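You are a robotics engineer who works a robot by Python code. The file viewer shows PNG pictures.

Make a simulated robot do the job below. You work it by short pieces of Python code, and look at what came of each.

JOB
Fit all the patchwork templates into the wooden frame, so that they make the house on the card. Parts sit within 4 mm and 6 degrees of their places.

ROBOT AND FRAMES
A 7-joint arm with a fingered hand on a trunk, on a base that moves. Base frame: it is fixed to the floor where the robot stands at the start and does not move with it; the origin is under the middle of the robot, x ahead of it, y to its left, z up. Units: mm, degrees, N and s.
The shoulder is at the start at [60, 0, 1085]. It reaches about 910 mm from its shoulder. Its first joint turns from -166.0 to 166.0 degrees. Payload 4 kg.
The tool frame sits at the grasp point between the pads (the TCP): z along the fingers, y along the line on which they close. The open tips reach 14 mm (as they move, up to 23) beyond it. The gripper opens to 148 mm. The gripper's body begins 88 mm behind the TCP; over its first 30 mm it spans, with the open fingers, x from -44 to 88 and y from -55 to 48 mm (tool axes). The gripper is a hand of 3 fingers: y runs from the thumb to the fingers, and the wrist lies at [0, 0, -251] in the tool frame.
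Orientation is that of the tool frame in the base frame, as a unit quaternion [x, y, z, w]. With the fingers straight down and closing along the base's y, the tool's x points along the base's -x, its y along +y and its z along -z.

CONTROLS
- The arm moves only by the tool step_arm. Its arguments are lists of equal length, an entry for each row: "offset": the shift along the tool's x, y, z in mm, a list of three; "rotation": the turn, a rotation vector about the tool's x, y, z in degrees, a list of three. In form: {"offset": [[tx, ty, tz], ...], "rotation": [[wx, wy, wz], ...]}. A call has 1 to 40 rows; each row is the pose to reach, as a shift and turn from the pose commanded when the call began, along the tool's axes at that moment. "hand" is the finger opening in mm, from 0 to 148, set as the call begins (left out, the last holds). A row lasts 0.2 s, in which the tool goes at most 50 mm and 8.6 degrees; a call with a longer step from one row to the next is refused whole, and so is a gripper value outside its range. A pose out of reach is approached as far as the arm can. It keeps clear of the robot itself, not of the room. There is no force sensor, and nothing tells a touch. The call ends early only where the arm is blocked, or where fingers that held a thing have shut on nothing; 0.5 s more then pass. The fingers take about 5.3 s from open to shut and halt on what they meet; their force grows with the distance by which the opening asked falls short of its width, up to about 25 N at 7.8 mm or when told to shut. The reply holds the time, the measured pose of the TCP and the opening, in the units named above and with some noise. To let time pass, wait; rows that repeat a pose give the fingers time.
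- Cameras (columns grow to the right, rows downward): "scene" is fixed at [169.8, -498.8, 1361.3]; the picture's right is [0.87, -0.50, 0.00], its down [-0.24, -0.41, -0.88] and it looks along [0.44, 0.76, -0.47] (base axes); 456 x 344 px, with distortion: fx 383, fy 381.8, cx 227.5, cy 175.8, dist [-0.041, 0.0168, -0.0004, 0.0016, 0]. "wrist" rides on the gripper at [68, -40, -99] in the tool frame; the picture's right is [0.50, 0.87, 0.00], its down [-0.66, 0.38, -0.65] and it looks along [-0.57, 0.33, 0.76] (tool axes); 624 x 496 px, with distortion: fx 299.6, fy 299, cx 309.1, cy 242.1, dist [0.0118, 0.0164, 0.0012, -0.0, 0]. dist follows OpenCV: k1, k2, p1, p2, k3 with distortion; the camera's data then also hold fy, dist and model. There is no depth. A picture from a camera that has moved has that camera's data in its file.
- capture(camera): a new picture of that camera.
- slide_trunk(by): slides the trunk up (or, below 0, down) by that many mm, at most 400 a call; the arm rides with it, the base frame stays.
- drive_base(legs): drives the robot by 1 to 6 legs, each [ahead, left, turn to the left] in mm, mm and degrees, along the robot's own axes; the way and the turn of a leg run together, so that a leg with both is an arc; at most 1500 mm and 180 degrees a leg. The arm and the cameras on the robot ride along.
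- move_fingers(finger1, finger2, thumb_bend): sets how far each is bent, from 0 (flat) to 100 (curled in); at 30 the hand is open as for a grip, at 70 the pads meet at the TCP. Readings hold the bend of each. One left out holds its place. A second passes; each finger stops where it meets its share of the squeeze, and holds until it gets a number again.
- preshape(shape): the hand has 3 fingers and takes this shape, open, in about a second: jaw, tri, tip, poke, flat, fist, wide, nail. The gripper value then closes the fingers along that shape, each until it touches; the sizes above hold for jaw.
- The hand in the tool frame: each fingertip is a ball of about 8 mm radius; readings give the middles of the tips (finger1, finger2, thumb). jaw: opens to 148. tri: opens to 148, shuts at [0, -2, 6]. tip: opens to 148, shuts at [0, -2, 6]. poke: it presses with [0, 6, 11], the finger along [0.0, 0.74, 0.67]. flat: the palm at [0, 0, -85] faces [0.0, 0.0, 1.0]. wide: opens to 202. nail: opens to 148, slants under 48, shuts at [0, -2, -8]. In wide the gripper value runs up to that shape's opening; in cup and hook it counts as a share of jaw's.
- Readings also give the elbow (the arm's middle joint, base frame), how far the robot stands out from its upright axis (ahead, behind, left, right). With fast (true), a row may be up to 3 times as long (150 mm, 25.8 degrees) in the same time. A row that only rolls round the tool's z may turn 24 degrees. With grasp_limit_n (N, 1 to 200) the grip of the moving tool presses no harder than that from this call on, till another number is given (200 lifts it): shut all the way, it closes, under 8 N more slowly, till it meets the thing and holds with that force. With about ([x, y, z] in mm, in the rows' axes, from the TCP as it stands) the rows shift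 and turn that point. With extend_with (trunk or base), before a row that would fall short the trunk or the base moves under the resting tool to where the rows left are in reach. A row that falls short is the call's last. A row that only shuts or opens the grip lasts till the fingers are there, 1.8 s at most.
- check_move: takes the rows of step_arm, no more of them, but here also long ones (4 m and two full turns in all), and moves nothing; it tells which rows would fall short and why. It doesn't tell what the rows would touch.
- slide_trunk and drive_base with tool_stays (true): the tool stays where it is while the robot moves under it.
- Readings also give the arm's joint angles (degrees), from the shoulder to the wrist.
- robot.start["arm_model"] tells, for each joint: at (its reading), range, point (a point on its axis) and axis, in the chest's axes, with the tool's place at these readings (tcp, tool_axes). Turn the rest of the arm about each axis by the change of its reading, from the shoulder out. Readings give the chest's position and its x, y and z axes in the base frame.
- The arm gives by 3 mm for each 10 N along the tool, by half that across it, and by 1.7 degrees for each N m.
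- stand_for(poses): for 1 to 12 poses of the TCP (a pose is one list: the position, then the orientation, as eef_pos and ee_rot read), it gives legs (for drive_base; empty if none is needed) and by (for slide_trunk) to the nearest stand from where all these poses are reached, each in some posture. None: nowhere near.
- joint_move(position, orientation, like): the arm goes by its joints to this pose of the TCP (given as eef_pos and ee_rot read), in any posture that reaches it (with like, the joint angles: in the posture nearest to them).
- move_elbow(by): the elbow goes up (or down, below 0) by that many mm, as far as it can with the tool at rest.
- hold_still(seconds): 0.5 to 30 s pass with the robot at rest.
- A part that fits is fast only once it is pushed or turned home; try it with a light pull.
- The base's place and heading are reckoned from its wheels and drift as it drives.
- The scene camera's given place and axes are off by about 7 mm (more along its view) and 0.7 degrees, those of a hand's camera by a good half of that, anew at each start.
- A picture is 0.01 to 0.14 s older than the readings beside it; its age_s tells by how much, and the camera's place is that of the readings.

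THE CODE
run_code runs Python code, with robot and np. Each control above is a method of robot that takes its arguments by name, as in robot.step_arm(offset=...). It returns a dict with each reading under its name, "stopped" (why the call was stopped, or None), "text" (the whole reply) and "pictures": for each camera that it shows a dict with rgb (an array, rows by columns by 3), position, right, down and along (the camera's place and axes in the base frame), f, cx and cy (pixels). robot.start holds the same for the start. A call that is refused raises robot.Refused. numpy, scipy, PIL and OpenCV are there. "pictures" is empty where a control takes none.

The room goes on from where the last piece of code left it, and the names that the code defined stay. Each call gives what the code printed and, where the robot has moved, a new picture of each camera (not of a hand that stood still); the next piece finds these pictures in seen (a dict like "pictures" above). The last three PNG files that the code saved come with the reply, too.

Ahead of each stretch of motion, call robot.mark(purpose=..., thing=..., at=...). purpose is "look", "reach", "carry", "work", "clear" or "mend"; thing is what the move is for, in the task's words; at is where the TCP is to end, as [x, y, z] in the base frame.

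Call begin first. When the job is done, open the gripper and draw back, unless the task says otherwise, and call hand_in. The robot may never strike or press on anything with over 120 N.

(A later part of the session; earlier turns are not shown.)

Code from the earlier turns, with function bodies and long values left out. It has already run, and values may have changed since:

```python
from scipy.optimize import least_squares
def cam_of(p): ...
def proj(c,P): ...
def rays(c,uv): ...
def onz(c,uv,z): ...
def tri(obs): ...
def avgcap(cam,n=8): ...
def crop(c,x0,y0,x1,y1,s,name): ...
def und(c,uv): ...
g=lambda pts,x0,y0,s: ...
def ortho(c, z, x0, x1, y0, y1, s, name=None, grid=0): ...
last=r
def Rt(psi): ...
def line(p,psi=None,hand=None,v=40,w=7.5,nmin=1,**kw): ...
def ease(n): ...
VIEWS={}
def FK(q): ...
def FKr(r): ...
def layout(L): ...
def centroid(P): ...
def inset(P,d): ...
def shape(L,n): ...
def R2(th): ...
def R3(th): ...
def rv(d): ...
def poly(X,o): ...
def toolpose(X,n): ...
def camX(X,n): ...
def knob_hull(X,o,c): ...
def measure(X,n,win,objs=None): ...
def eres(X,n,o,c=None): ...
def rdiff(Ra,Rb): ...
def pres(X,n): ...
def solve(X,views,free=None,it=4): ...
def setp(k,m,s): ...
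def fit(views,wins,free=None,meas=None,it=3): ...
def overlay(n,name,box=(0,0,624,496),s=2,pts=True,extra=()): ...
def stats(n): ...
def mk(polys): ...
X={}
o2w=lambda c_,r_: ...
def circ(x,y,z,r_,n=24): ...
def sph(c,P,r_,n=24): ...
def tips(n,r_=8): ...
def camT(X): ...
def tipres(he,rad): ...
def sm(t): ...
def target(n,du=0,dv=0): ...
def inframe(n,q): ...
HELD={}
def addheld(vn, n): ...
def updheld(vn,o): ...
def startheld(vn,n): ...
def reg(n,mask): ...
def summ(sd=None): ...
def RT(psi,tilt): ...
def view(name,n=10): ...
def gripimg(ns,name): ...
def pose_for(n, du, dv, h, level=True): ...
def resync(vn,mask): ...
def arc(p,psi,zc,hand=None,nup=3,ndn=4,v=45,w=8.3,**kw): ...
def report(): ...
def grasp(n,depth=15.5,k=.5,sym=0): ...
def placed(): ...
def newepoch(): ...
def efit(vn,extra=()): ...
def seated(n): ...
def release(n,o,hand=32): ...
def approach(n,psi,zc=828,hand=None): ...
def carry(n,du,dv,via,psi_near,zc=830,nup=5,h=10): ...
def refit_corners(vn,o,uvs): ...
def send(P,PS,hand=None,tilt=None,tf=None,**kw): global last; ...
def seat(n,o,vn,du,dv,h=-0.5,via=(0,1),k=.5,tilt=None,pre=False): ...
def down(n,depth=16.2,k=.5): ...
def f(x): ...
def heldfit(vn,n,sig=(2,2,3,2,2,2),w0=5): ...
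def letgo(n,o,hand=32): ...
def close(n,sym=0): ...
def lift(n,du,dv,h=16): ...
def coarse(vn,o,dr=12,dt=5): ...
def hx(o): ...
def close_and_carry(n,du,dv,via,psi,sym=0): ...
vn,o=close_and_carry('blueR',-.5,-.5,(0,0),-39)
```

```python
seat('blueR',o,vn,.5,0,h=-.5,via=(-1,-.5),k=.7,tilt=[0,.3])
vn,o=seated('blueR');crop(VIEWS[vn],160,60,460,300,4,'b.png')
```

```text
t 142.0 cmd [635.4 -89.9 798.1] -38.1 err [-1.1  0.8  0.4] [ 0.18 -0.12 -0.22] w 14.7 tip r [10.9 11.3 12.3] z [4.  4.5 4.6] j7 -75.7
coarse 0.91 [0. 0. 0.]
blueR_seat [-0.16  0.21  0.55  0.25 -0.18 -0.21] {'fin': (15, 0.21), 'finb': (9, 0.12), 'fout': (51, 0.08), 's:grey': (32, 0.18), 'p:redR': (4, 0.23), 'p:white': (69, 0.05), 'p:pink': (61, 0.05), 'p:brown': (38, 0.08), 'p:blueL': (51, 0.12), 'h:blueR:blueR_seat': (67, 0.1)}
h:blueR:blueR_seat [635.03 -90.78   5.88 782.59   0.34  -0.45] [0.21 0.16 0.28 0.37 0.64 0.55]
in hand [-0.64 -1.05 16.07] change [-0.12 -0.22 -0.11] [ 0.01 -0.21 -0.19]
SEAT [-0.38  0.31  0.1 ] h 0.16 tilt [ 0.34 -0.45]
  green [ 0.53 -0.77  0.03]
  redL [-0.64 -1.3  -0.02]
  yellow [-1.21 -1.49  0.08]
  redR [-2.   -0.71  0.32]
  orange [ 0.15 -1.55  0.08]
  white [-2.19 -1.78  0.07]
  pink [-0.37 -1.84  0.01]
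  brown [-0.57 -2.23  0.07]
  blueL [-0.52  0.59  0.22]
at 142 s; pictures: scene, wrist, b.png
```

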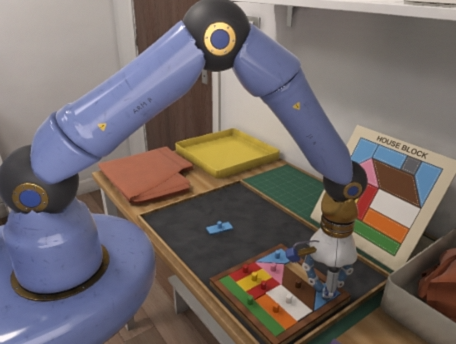

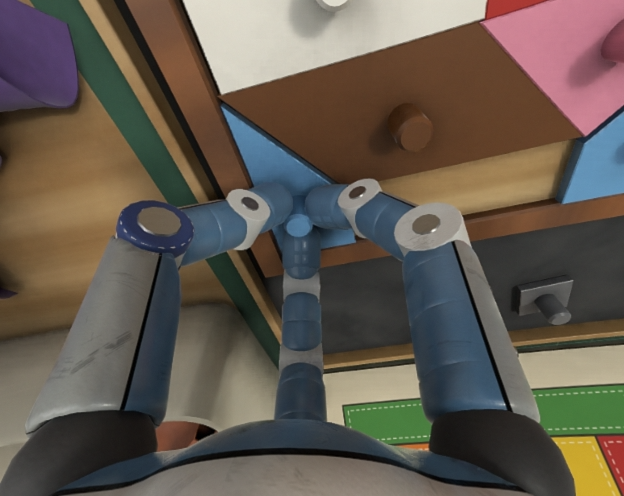

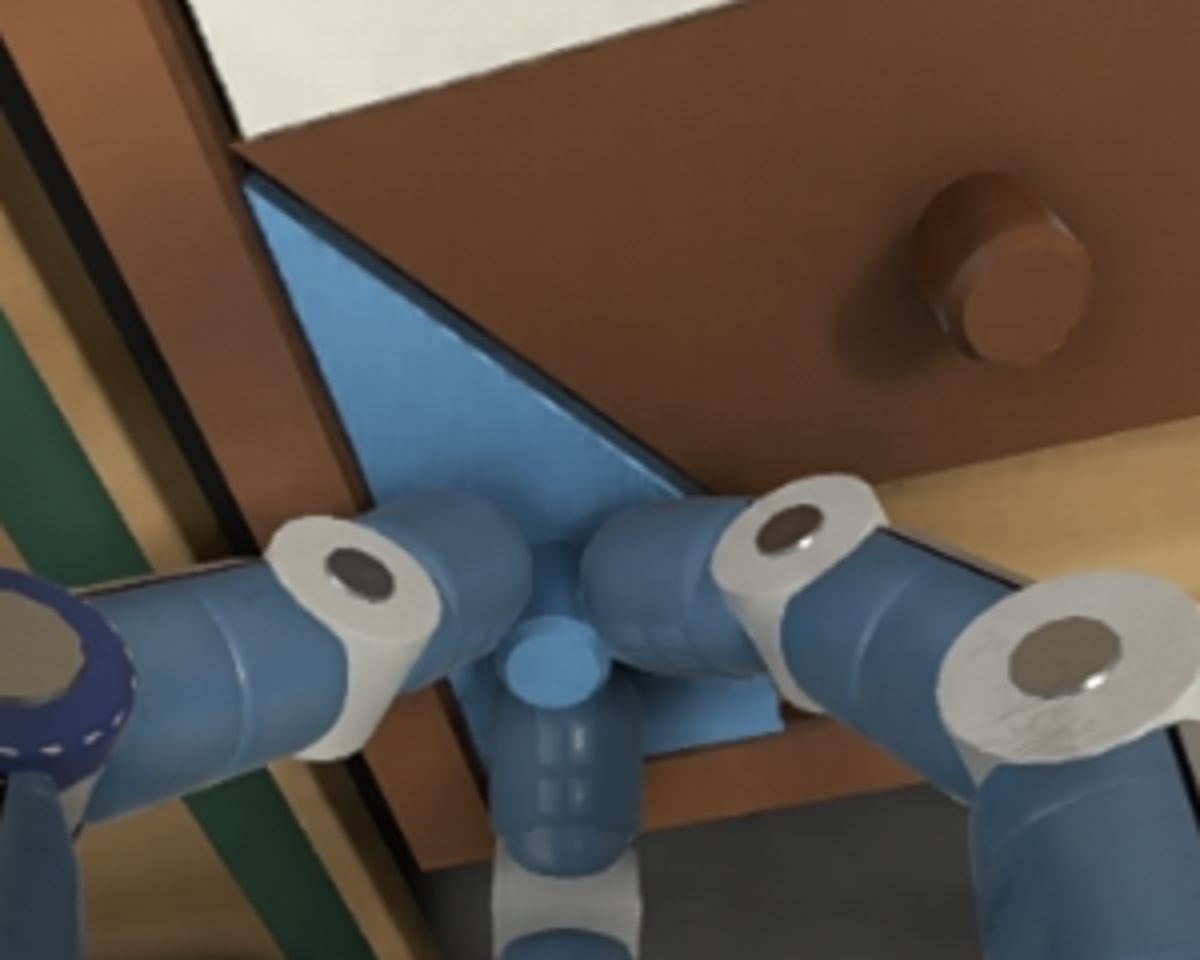

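```python
letgo('blueR',o)
assert np.abs(inframe('blueR',X['p:blueR'])).max()<3
vs=[n for n,v in VIEWS.items() if 's:grey' in v['obs']];print(X['s:grey']);solve(X,vs,['s:grey']);print(X['s:grey'])
vn=approach('grey',-40)
assert np.abs(X['v:'+vn][:3]).max()<3
t=down('grey',15.8);overlay('grey_down','a.png',(160,100,460,320),4)
```

```text
t 144.7 cmd [635.4 -89.9 816.1] -38.1 err [-0.5 -0.5 -1.8] [ 0.25 -0.27 -0.22] w 32.0 tip r [23.9 23.8 24. ] z [5.5 5.9 5.8] j7 -75.6
blueR_rel [-0.08 -1.17 -1.09  0.31 -0.23 -0.18] {'fin': (39, 0.12), 'finb': (5, 0.13), 'fout': (47, 0.04), 's:grey': (18, 0.07), 'p:redR': (3, 0.12), 'p:white': (67, 0.06), 'p:pink': (67, 0.06), 'p:brown': (72, 0.07), 'p:blueL': (65, 0.25), 'p:blueR': (76, 0.1)}
  green [ 0.53 -0.77  0.03]
  redL [-0.64 -1.3  -0.02]
  yellow [-1.21 -1.49  0.08]
  redR [-2.   -0.71  0.31]
  orange [ 0.15 -1.55  0.08]
  white [-2.11 -1.66  0.12]
  pink [-0.19 -1.76  0.05]
  brown [-0.33 -2.11  0.14]
  blueL [-0.4   0.57  0.37]
  blueR [-0.39  0.55 -0.04]
[741.90399733  60.09771329  14.0901814 ]
[741.82907921  60.07445205  13.8659339 ]
t 147.3 cmd [741.8  60.1 808.4] -40.0 err [-1.4  0.6 -1.4] [0.04 0.11 0.01] w 32.0 tip r [23.9 23.8 24. ] z [5.5 5.9 5.8] j7 -55.9
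grey_pre [-0.78 -0.36 -0.86  0.07  0.1   0.01] {'finm': (5, 0.02), 's:grey': (27, 0.12)}
t 148.3 cmd [742.2  60.3 786.5] -40.0 err [-0.4 -0.7 -0.4] [0.04 0.11 0.01] w 32.0 tip r [23.9 23.8 24. ] z [5.5 5.9 5.8] j7 -55.9
grey_down [ 0.05 -0.84 -0.23  0.07  0.1   0.06] {'s:grey': (28, 0.07)}
knob in tool [ 0.73  0.23 15.83]
at 148 s; pictures: scene, wrist, r.png, a.png
```

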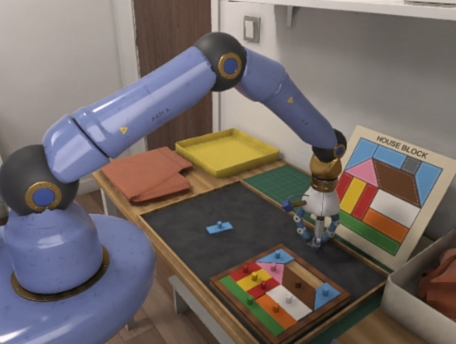

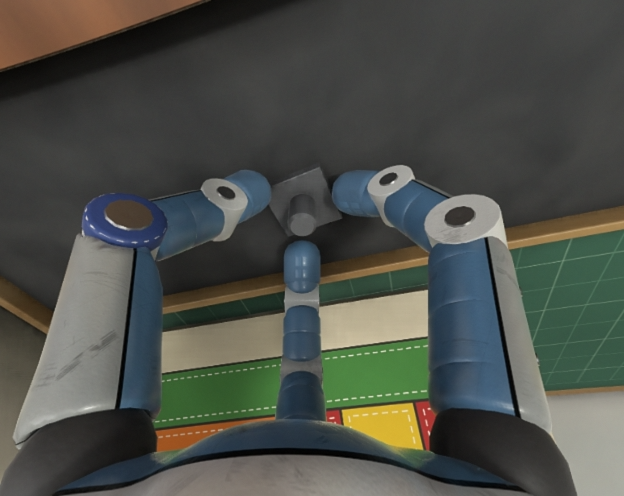

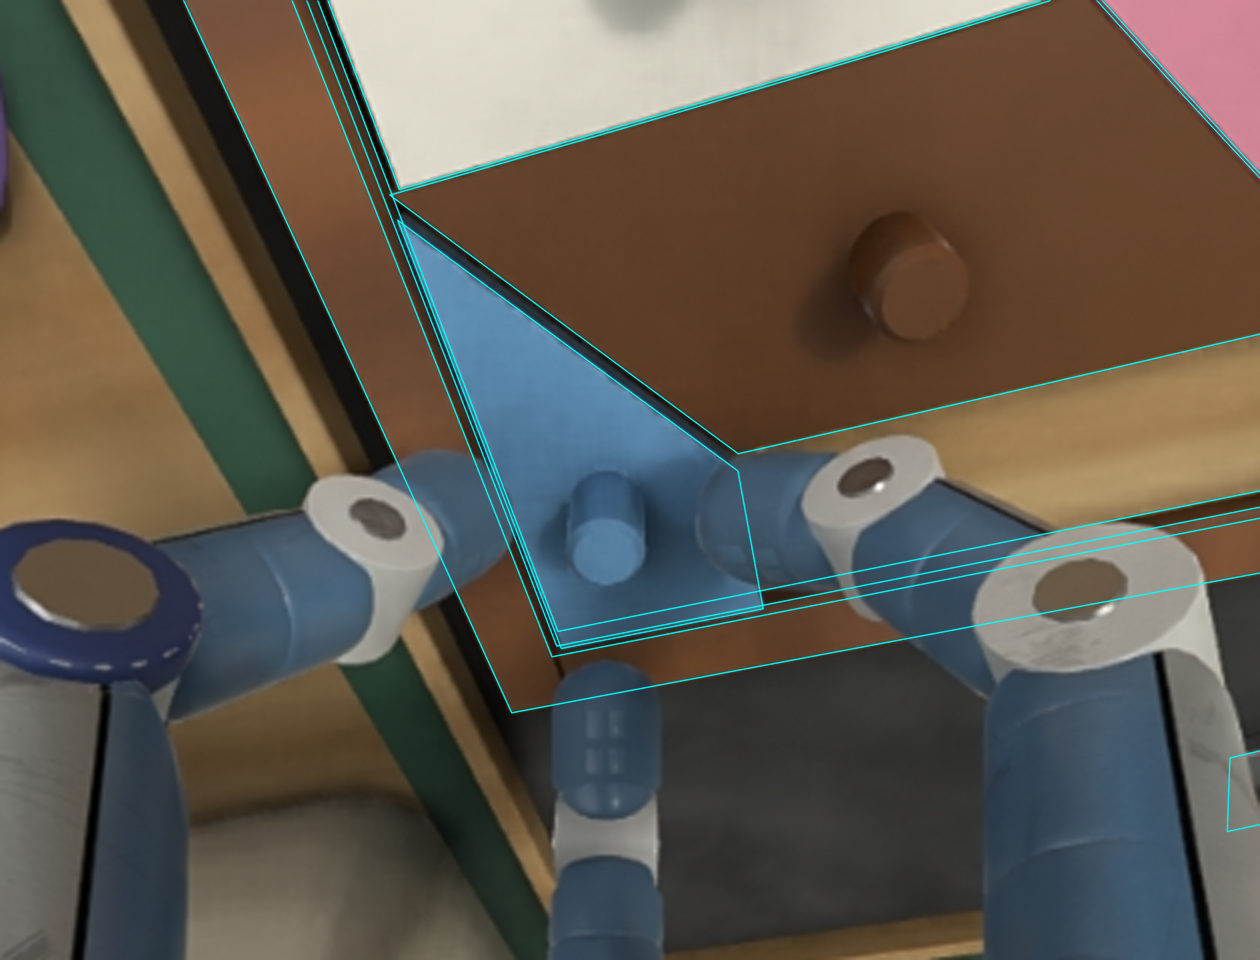

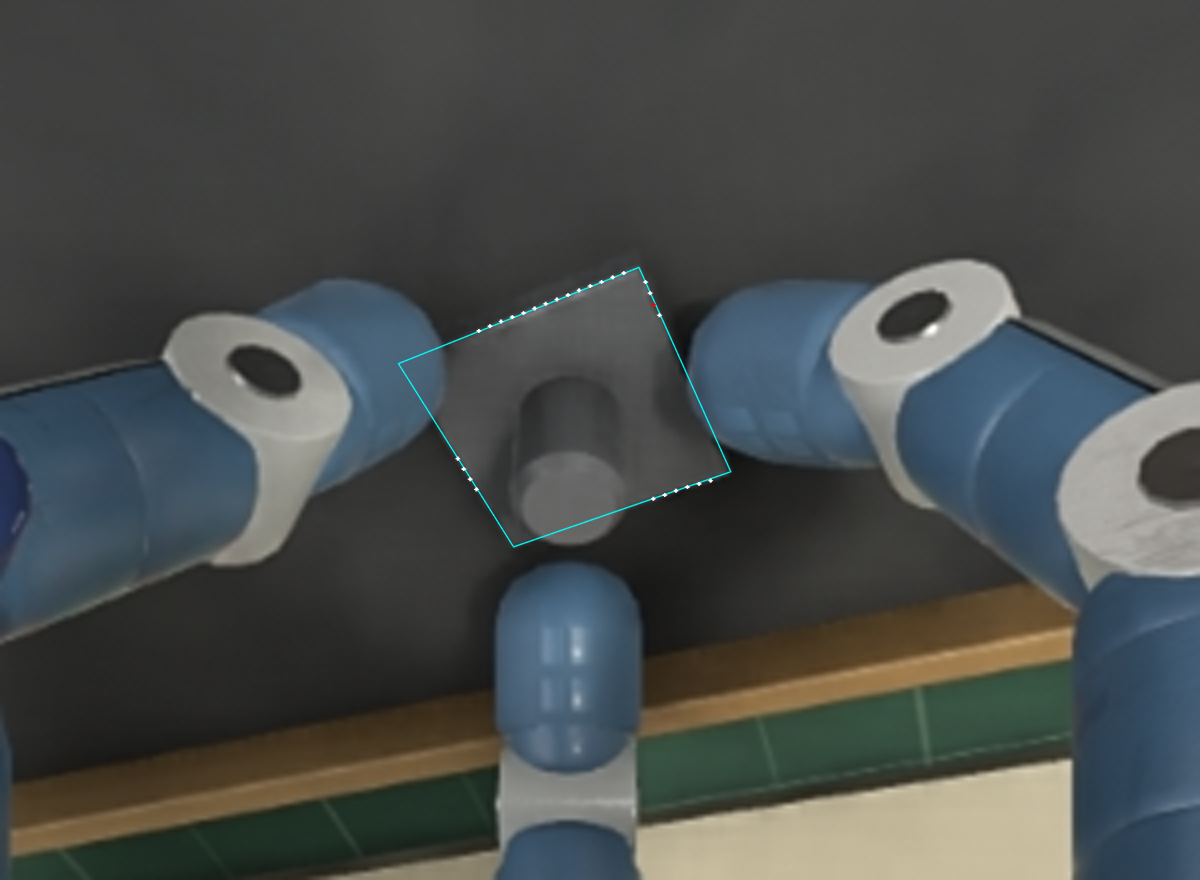

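```python
try: close('grey')
except AssertionError: print('check')
vn,o=lift('grey',0,0)
overlay(vn,'a.png',(240,140,370,260),8,extra=hx(o));gripimg(['grey_grip',vn],'b.png')
```

```text
t 149.4 cmd [742.2  60.3 786.5] -40.0 err [-0.4 -0.7 -0.2] [0.   0.   0.01] w 14.5 tip r [12.3 11.4 13. ] z [4.4 3.5 5.1] j7 -55.9
[68.0, 69.0, 66.0]
coarse 0.7 [ 1.  0. -6.]
grey_grip [-0.02 -0.97 -0.39  0.07  0.09  0.06] {'h:grey:grey_grip': (13, 0.04)}
[743.32  59.64   7.38 770.46   0.02   0.01] [0.28 0.28 1.03 0.5  0.5  0.5 ] [741.83  60.07  13.87]
in hand [-0.67  0.99 15.64] change [-1.42  0.62 -0.02] [-0.02  0.02  6.48]
t 151.1 cmd [742.2  60.3 802.5] -40.0 err [-0.  -0.9 -0.1] [0.   0.   0.01] w 14.8 tip r [12.3 11.4 13. ] z [4.4 3.5 5.1] j7 -55.8
coarse 0.59 [1. 1. 0.]
grey_lift [-0.38 -0.83 -0.54  0.04  0.08  0.02] {'h:grey:grey_lift': (3, 1.6)}
h:grey:grey_lift [742.95  59.9    7.09 786.3   -0.01  -0.01] [1.   0.89 2.88 1.   1.5  1.5 ]
in hand [-0.56  1.09 15.65] change [0.1  0.09 0.01] [ 0.   -0.01  0.25]
at 151 s; pictures: scene, wrist, g.png, a.png, b.png
```

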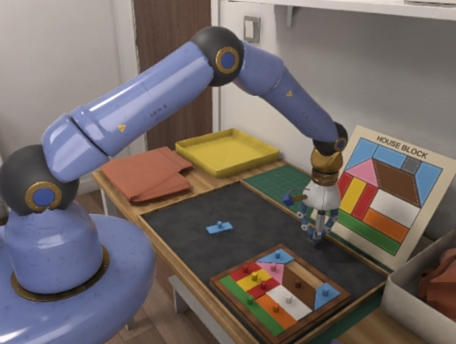

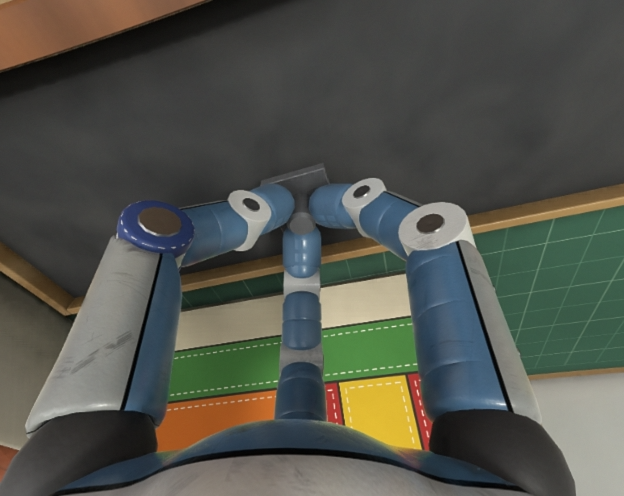

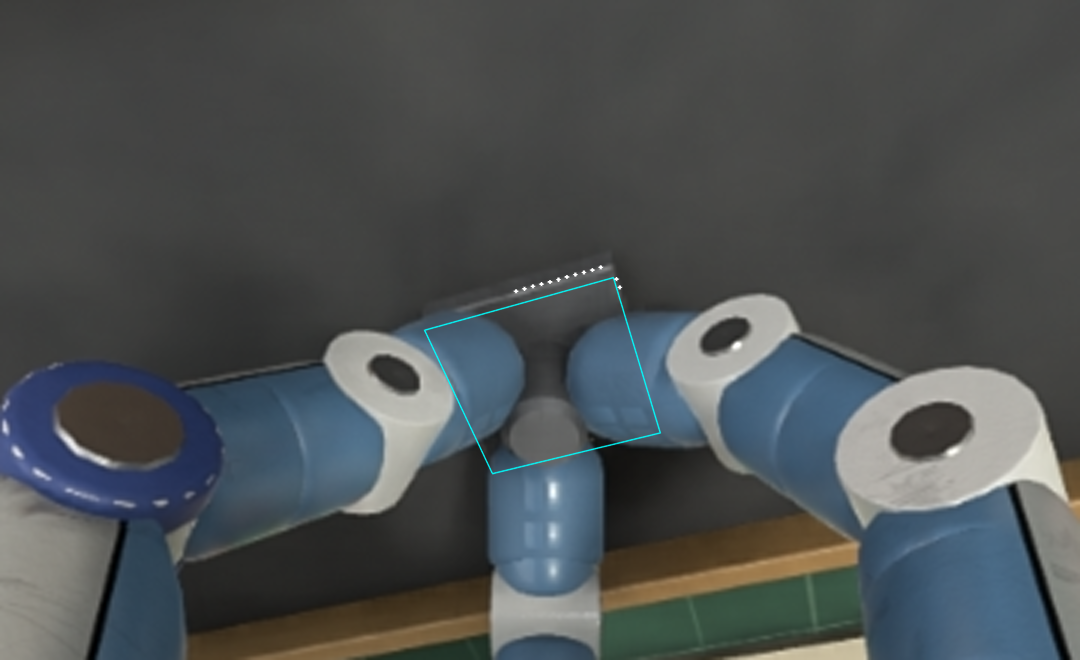

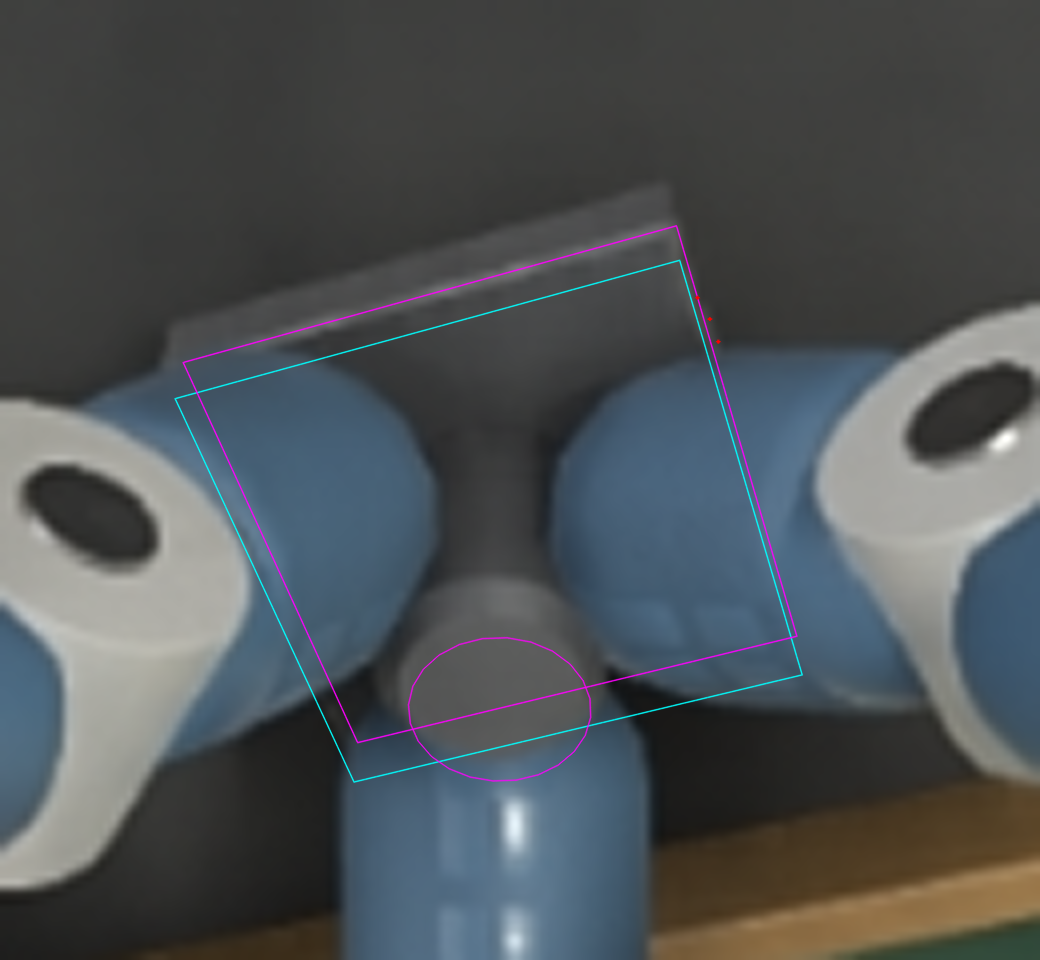

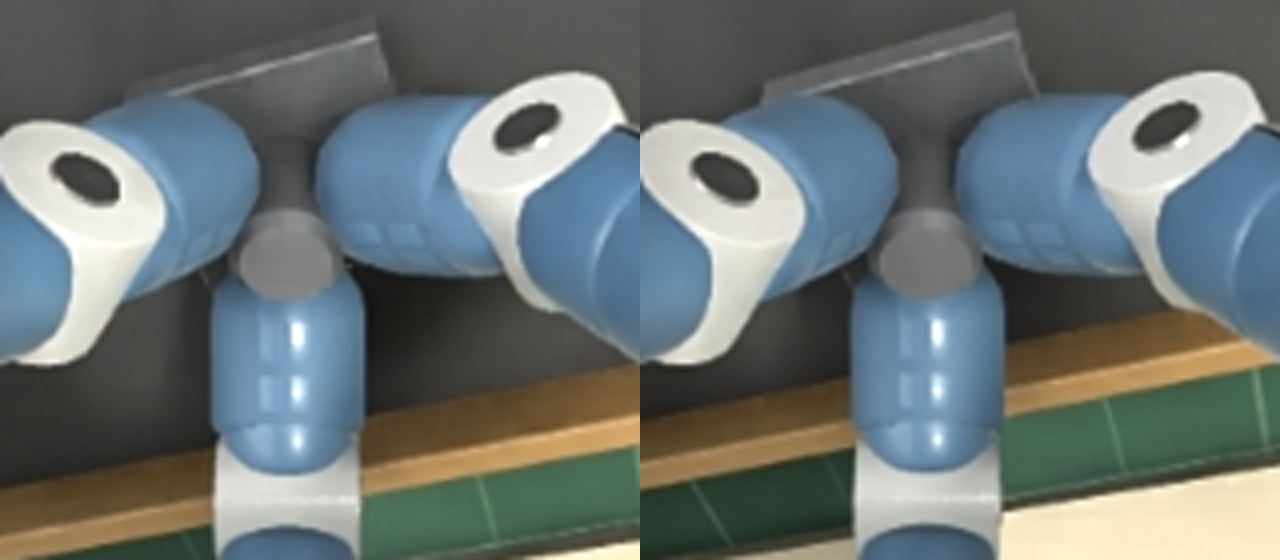

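```python
def manual(vn,o,bot,knob):
    c=camX(X,vn);P=proj(c,poly(X,o)-[0,0,4]);idx=[int(np.argmin(np.linalg.norm(P-u,axis=1))) for u in bot];x0=X[o].copy()
    def f(x):
        X[o]=x;k=rv([x[4],x[5],0])@[0,0,16.5]+[x[0],x[1],x[3]]
        return np.r_[(proj(c,poly(X,o)-[0,0,4])[idx]-bot).ravel()/.5,(proj(c,k)-knob).ravel()/.5,(x[3]-x0[3])/.4,x[4:]/1.5]
    s=least_squares(f,x0);X[o]=s.x;print(s.fun.round(1),X[o].round(2));updheld(vn,o)
manual(vn,o,g([(667,183),(171,326)],240,140,8),g([(492,682)],240,140,8))
vn,o=carry('grey',.3,-1.1,(-2.5,0),-42,nup=3)
overlay(vn,'a.png',(220,120,390,280),7,extra=hx(o))
```

```text
[ 0.2  0.  -0.1  0.2 -0.1 -0.2  0.   0.   0.2] [740.47  59.96   7.62 786.3    0.06   0.26]
in hand [ 1.38 -0.46 15.65] change [ 1.94 -1.55  0.  ] [ 0.12  0.26 -0.54]
t 153.7 cmd [645.3 -50.4 808.1] -41.8 err [ 1.   0.6 -0.2] [-0.07  0.15  0.09] w 15.0 tip r [12.7 10.3 13. ] z [3.5 3.7 5.1] j7 -67.7
coarse 0.49 [ 2.  -1.   1.5]
grey_hov [-0.24 -0.09 -0.43 -0.    0.18  0.07] {'fin': (45, 0.05), 'finb': (8, 0.11), 'fout': (49, 0.04), 'p:white': (61, 0.07), 'p:pink': (65, 0.11), 'p:brown': (89, 0.1), 'p:blueL': (93, 0.15), 'p:blueR': (68, 0.1), 'h:grey:grey_hov': (15, 0.05)}
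h:grey:grey_hov [645.74 -50.49   6.02 792.02   0.14   0.39] [0.51 0.28 1.07 0.95 1.45 1.49]
in hand [-0.53  0.53 15.64] change [-1.91  0.99 -0.01] [-0.07  0.1  -0.18]
hover [-1.39  0.62  0.25] h 9.59
  green [ 0.53 -0.77  0.03]
  redL [-0.64 -1.3  -0.02]
  yellow [-1.21 -1.49  0.08]
  redR [-2.04 -0.71  0.36]
  orange [ 0.15 -1.55  0.08]
  white [-2.15 -1.71  0.11]
  pink [-0.27 -1.79  0.03]
  brown [-0.37 -2.08  0.1 ]
  blueL [-0.57  0.57  0.23]
  blueR [-0.4   0.41  0.01]
at 154 s; pictures: scene, wrist, a.png
```

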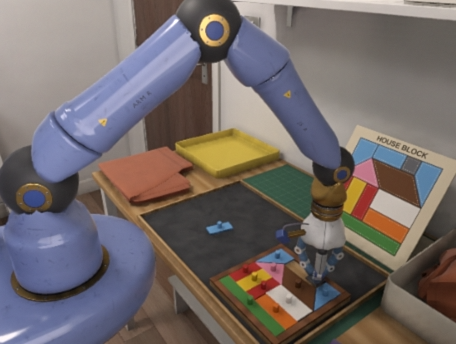

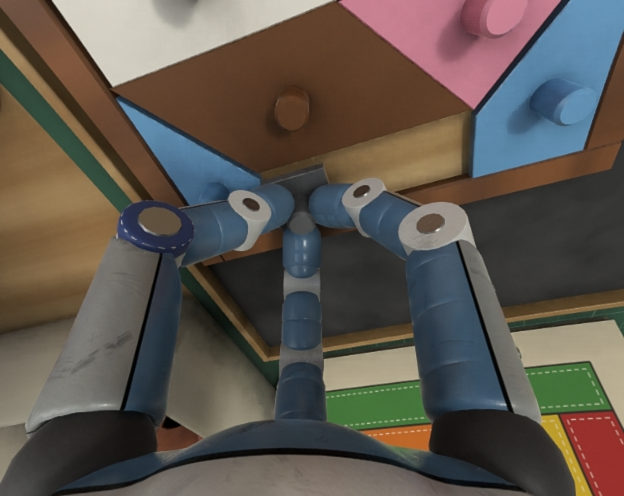

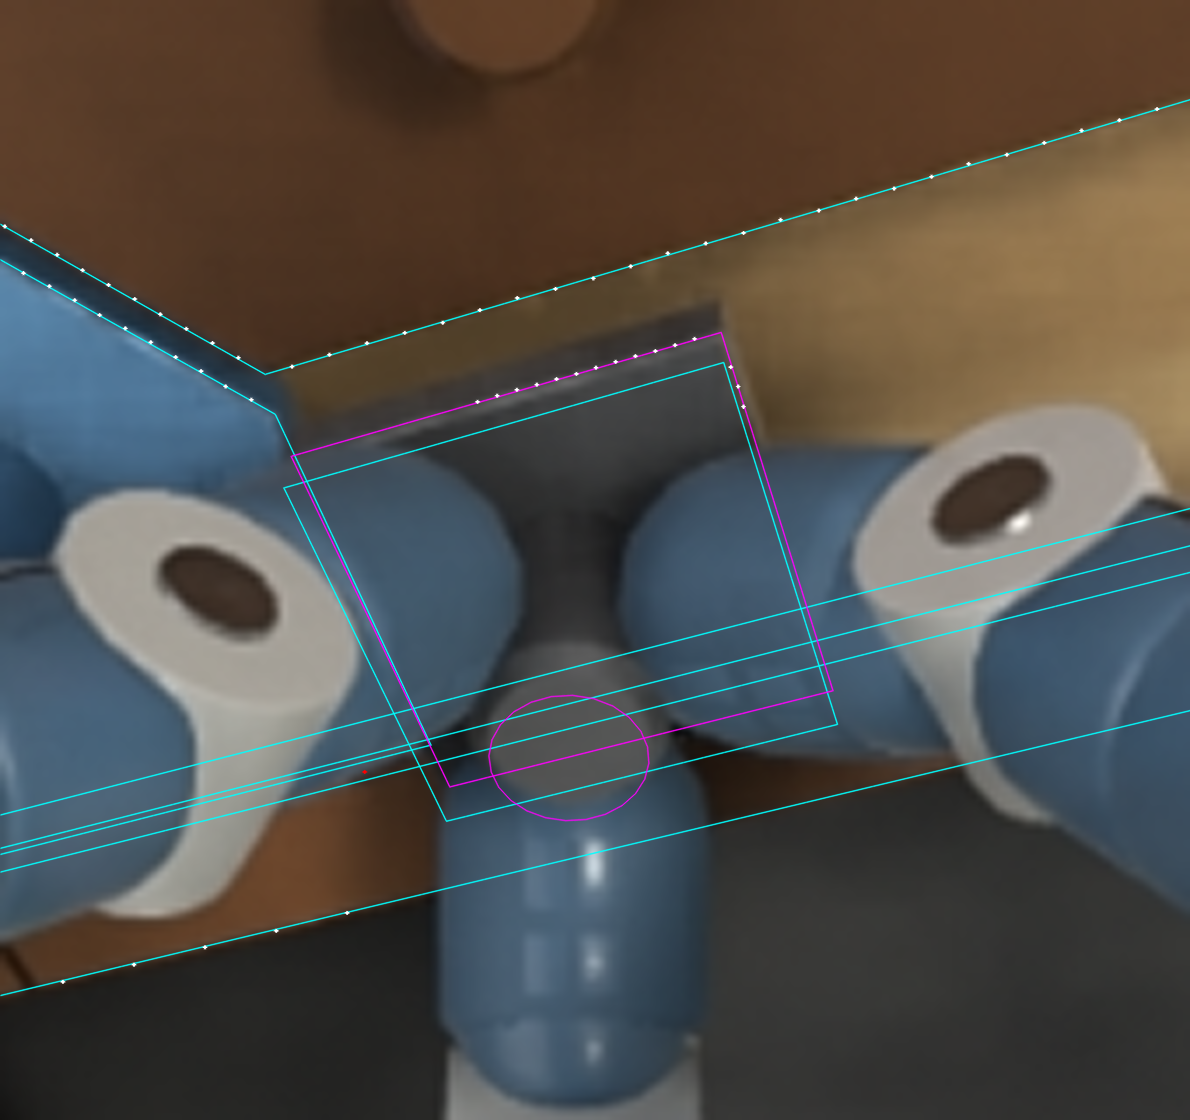

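```python
manual(vn,o,g([(718,299),(286,424)],220,120,7),g([(570,733)],220,120,7));print(inframe('grey',X[o]).round(2))
H0=dict(HELD)
seat('grey',o,vn,1.3,-.9,h=-.5,via=(-3,-.1),k=.6)
vn,o=seated('grey');HELD.update(H0);addheld(vn,'grey');print('by grip',inframe('grey',X[o]).round(2),X[o][3]-X['Z'][0]-X['Z'][3])
overlay(vn,'a.png',(220,120,390,280),7,extra=hx(o),pts=False)
```

```text
[ 0.7 -0.4 -0.1  0.4 -0.5  0.1 -0.2 -0.3  0.1] [643.57 -50.18   5.87 791.93  -0.49   0.1 ]
in hand [ 1.3  -0.69 15.73] change [ 1.83 -1.21  0.09] [ 0.27 -0.63  0.15]
[-1.92 -1.51  0.1 ]
t 155.6 cmd [646.1 -53.6 797.7] -41.9 err [-1.   1.3 -0.1] [-0.07  0.15  0.16] w 14.3 tip r [12.7 10.3 11.6] z [3.5 3.7 5.5] j7 -68.0
coarse 0.69 [ 0.   1.  -1.5]
grey_seat [-0.53  0.75  0.64 -0.01  0.17  0.14] {'fin': (38, 0.05), 'finb': (7, 0.09), 'fout': (45, 0.05), 'p:white': (60, 0.06), 'p:pink': (57, 0.04), 'p:brown': (80, 0.1), 'p:blueL': (88, 0.15), 'p:blueR': (71, 0.11), 'h:grey:grey_seat': (19, 0.07)}
h:grey:grey_seat [644.35 -52.67   5.61 782.72  -0.44   0.17] [0.26 0.26 0.94 0.45 0.69 0.69]
in hand [ 0.99 -0.6  15.58] change [-0.31  0.08 -0.15] [0.01 0.09 0.27]
SEAT [ 0.63 -0.98 -0.17] h 0.29 tilt [-0.44  0.17]
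  green [ 0.53 -0.77  0.03]
  redL [-0.64 -1.3  -0.02]
  yellow [-1.21 -1.49  0.08]
  redR [-2.04 -0.71  0.36]
  orange [ 0.15 -1.55  0.08]
  white [-2.18 -1.7   0.12]
  pink [-0.25 -1.76 -0.01]
  brown [-0.32 -2.08  0.08]
  blueL [-0.51  0.6   0.36]
  blueR [-0.36  0.37  0.01]
by grip [ 0.46 -1.25  0.1 ] 0.1420082601304884
at 156 s; pictures: scene, wrist, a.png
```

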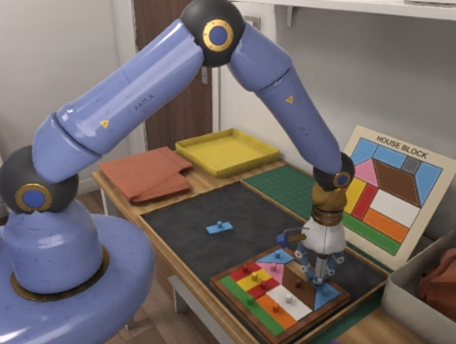

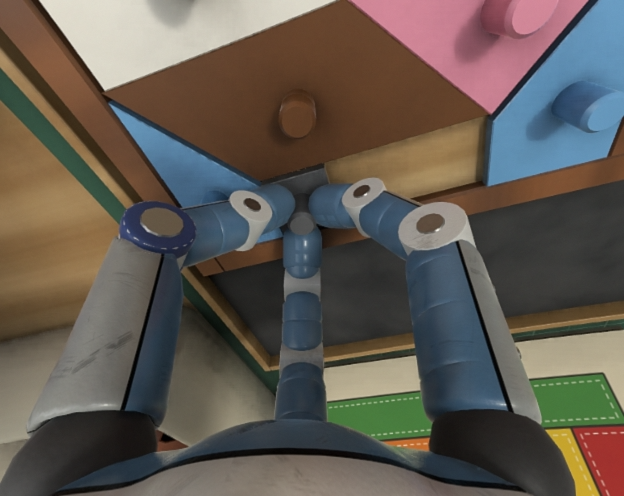

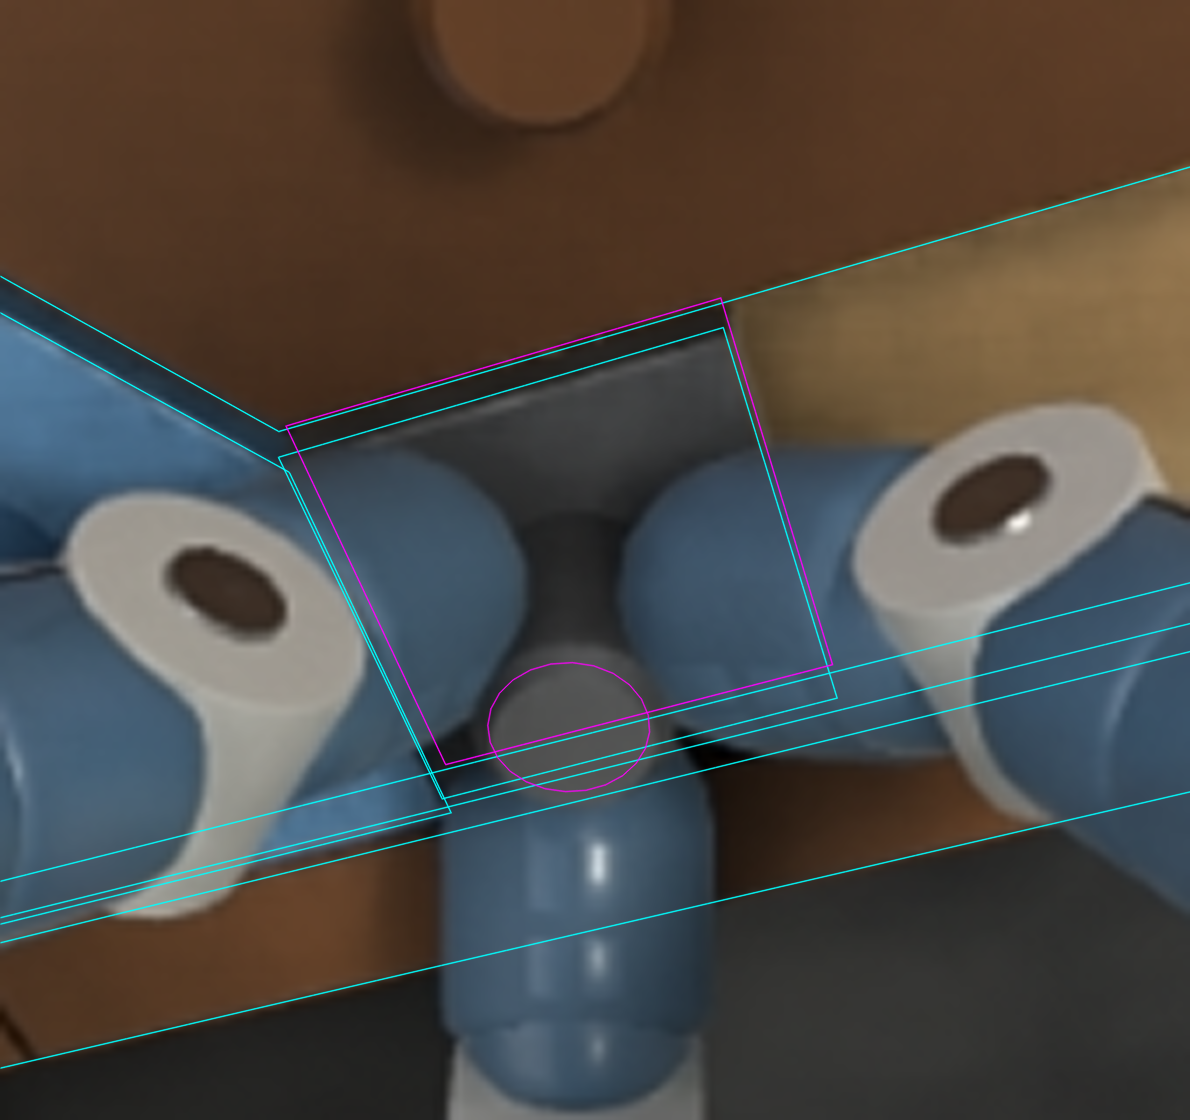

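```python
letgo('grey',o)
assert np.abs(inframe('grey',X['p:grey'])).max()<3.5
vn=approach('blueM',-1)
assert np.abs(X['v:'+vn][:3]).max()<3
t=down('blueM',16);overlay('blueM_down','a.png',(160,80,460,320),3)
```

```text
t 158.2 cmd [646.1 -53.6 815.7] -41.9 err [-0.8 -0.1 -0.8] [-0.07  0.15  0.16] w 31.2 tip r [22.9 24.6 24.1] z [4.8 5.1 5.7] j7 -69.2
grey_rel [-0.29 -0.5  -0.92 -0.01  0.11  0.16] {'fin': (55, 0.08), 'finb': (5, 0.14), 'fout': (56, 0.03), 'p:white': (56, 0.05), 'p:pink': (61, 0.05), 'p:brown': (91, 0.2), 'p:blueL': (92, 0.26), 'p:blueR': (73, 0.11), 'p:grey': (21, 0.08)}
  green [ 0.53 -0.77  0.03]
  redL [-0.64 -1.3  -0.02]
  yellow [-1.21 -1.49  0.08]
  redR [-2.04 -0.71  0.36]
  orange [ 0.15 -1.55  0.08]
  white [-2.14 -1.73  0.05]
  pink [-0.19 -1.75 -0.  ]
  brown [-0.37 -2.1   0.08]
  blueL [-0.6   0.55  0.51]
  grey [ 0.44 -0.91 -0.18]
  blueR [-0.2   0.39 -0.07]
t 161.1 cmd [570.4 236.7 808.4] -1.0 err [-0.3  2.3  0.3] [-0.11  0.34 -0.03] w 31.2 tip r [22.9 24.6 24.1] z [4.8 5.1 5.7] j7 -64.0
blueM_pre [-0.3   1.81  0.65 -0.03  0.31  0.03] {'s:blueM': (62, 0.05)}
t 162.2 cmd [570.6 235.8 786.2] -1.0 err [-0.4  0.7  1.6] [ 0.    0.23 -0.03] w 31.5 tip r [22.9 23.4 24.1] z [4.8 6.  5.7] j7 -64.0
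blueM_down [0.48 0.14 1.26 0.03 0.24 0.02] {'s:blueM': (52, 0.07)}
knob in tool [ 0.57  0.75 17.07]
at 162 s; pictures: scene, wrist, r.png, a.png
```

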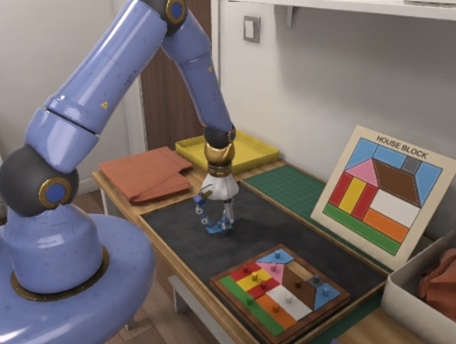

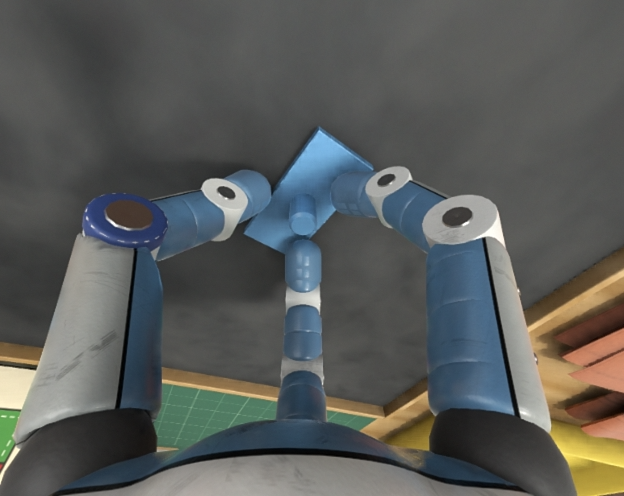

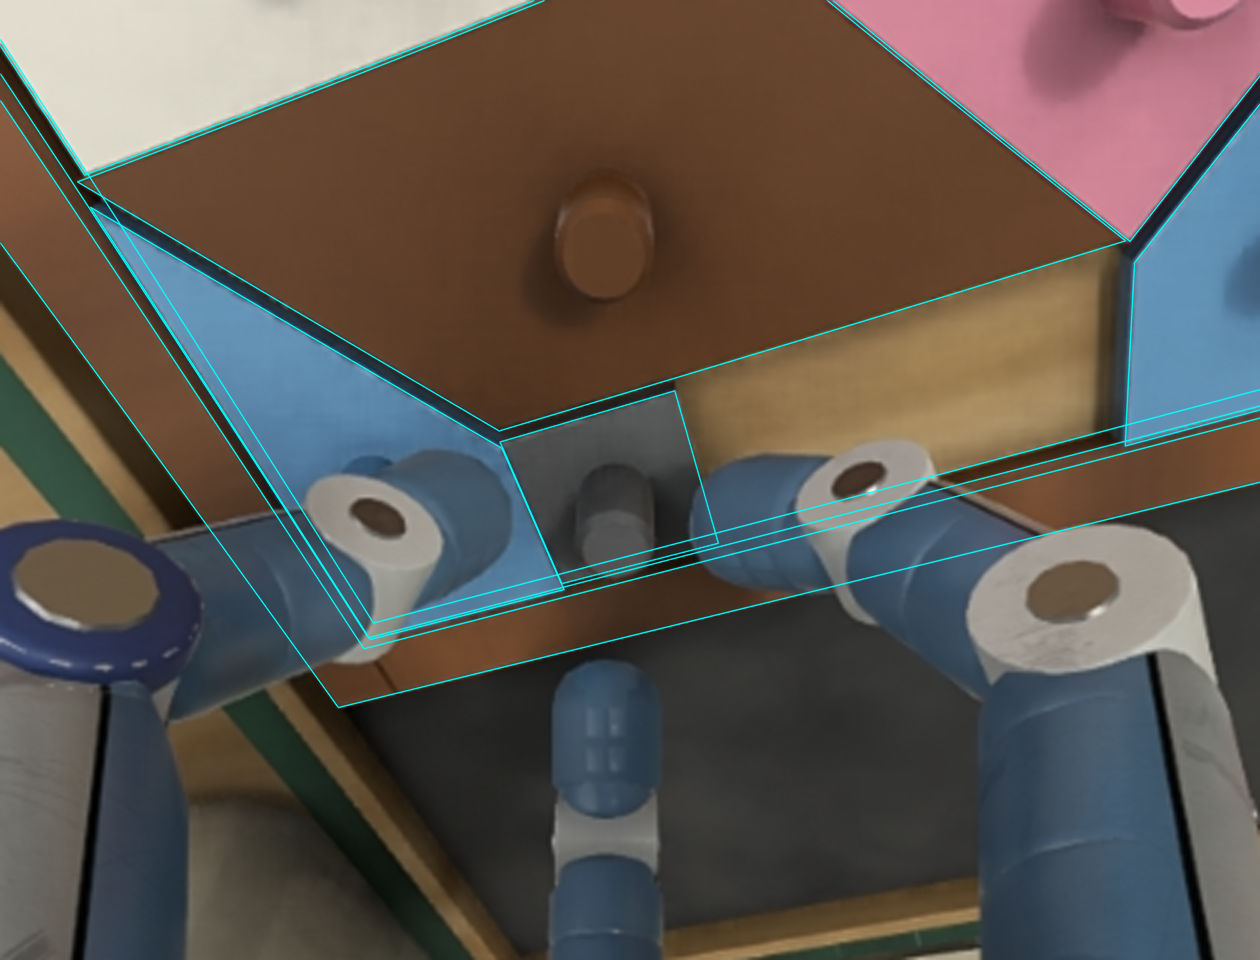

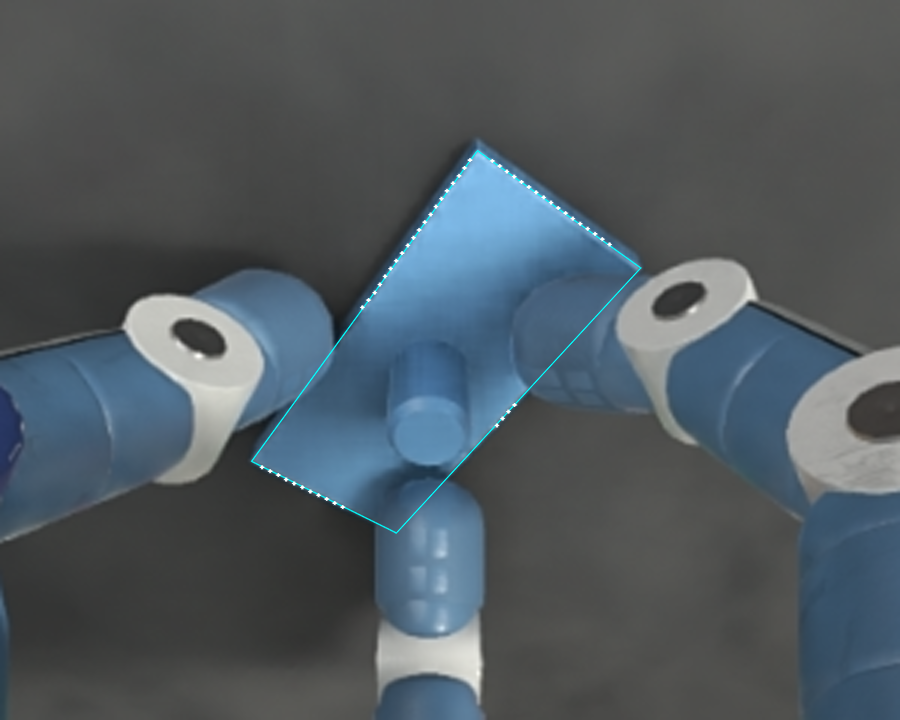

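```python
vn,o=close_and_carry('blueM',-.1,-.9,(0,0),-79)
overlay(vn,'a.png',(190,80,430,300),5,extra=hx(o))
```

```text
t 163.4 cmd [570.6 235.8 786.2] -1.0 err [ 0.6  0.7 -0.2] [-0.11  0.34 -0.03] w 15.0 tip r [12.9 12.  11.8] z [4.1 4.  3.9] j7 -63.9
[69.0, 69.0, 66.0]
coarse 0.9 [ 0.  0. -3.]
blueM_grip [0.51 0.2  0.38 0.01 0.24 0.01] {'h:blueM:blueM_grip': (44, 0.06)}
[570.84 237.24  80.1  770.64  -0.07  -0.14] [0.16 0.14 0.27 0.38 0.48 0.36] [570.4  236.7   83.95]
in hand [ 0.17  1.24 15.99] change [-0.43  0.55 -0.21] [ 0.04 -0.14  3.85]
t 167.1 cmd [638.4  -5.2 808.4] -75.3 err [ 0.8 -1.8  1.3] [ 0.09 -0.07 -0.15] w 14.9 tip r [12.3 12.  11.7] z [3. 4. 6.] j7 -38.3
coarse 0.88 [0. 0. 0.]
blueM_hov [ 0.37 -0.6   1.02  0.09 -0.04 -0.17] {'fin': (61, 0.22), 'fout': (57, 0.07), 'p:yellow': (45, 0.05), 'p:redR': (23, 0.06), 'p:orange': (37, 0.04), 'p:white': (122, 0.15), 'p:pink': (98, 0.16), 'p:brown': (30, 1.01), 'p:blueL': (104, 0.18), 'p:blueR': (14, 0.12), 'p:grey': (6, 0.28), 'h:blueM:blueM_hov': (43, 0.05)}
h:blueM:blueM_hov [640.02  -5.23   4.12 793.38  -0.03   0.02] [0.18 0.14 0.28 0.39 0.42 0.66]
in hand [ 0.2   1.3  16.05] change [0.02 0.06 0.07] [0.02 0.27 1.49]
hover [ 0.48 -0.52 -1.66] h 10.95
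  green [ 0.53 -0.77  0.03]
  redL [-0.64 -1.3  -0.02]
  yellow [-1.26 -1.42 -0.04]
  redR [-1.34 -0.71 -0.18]
  orange [ 0.15 -1.59 -0.12]
  white [-2.1  -1.7   0.05]
  pink [-0.11 -1.72 -0.  ]
  brown [-0.29 -2.08  0.04]
  blueL [-0.68  0.59  0.34]
  grey [ 0.36 -0.86 -0.12]
  blueR [-0.16  0.43 -0.11]
at 167 s; pictures: scene, wrist, g.png, a.png
```

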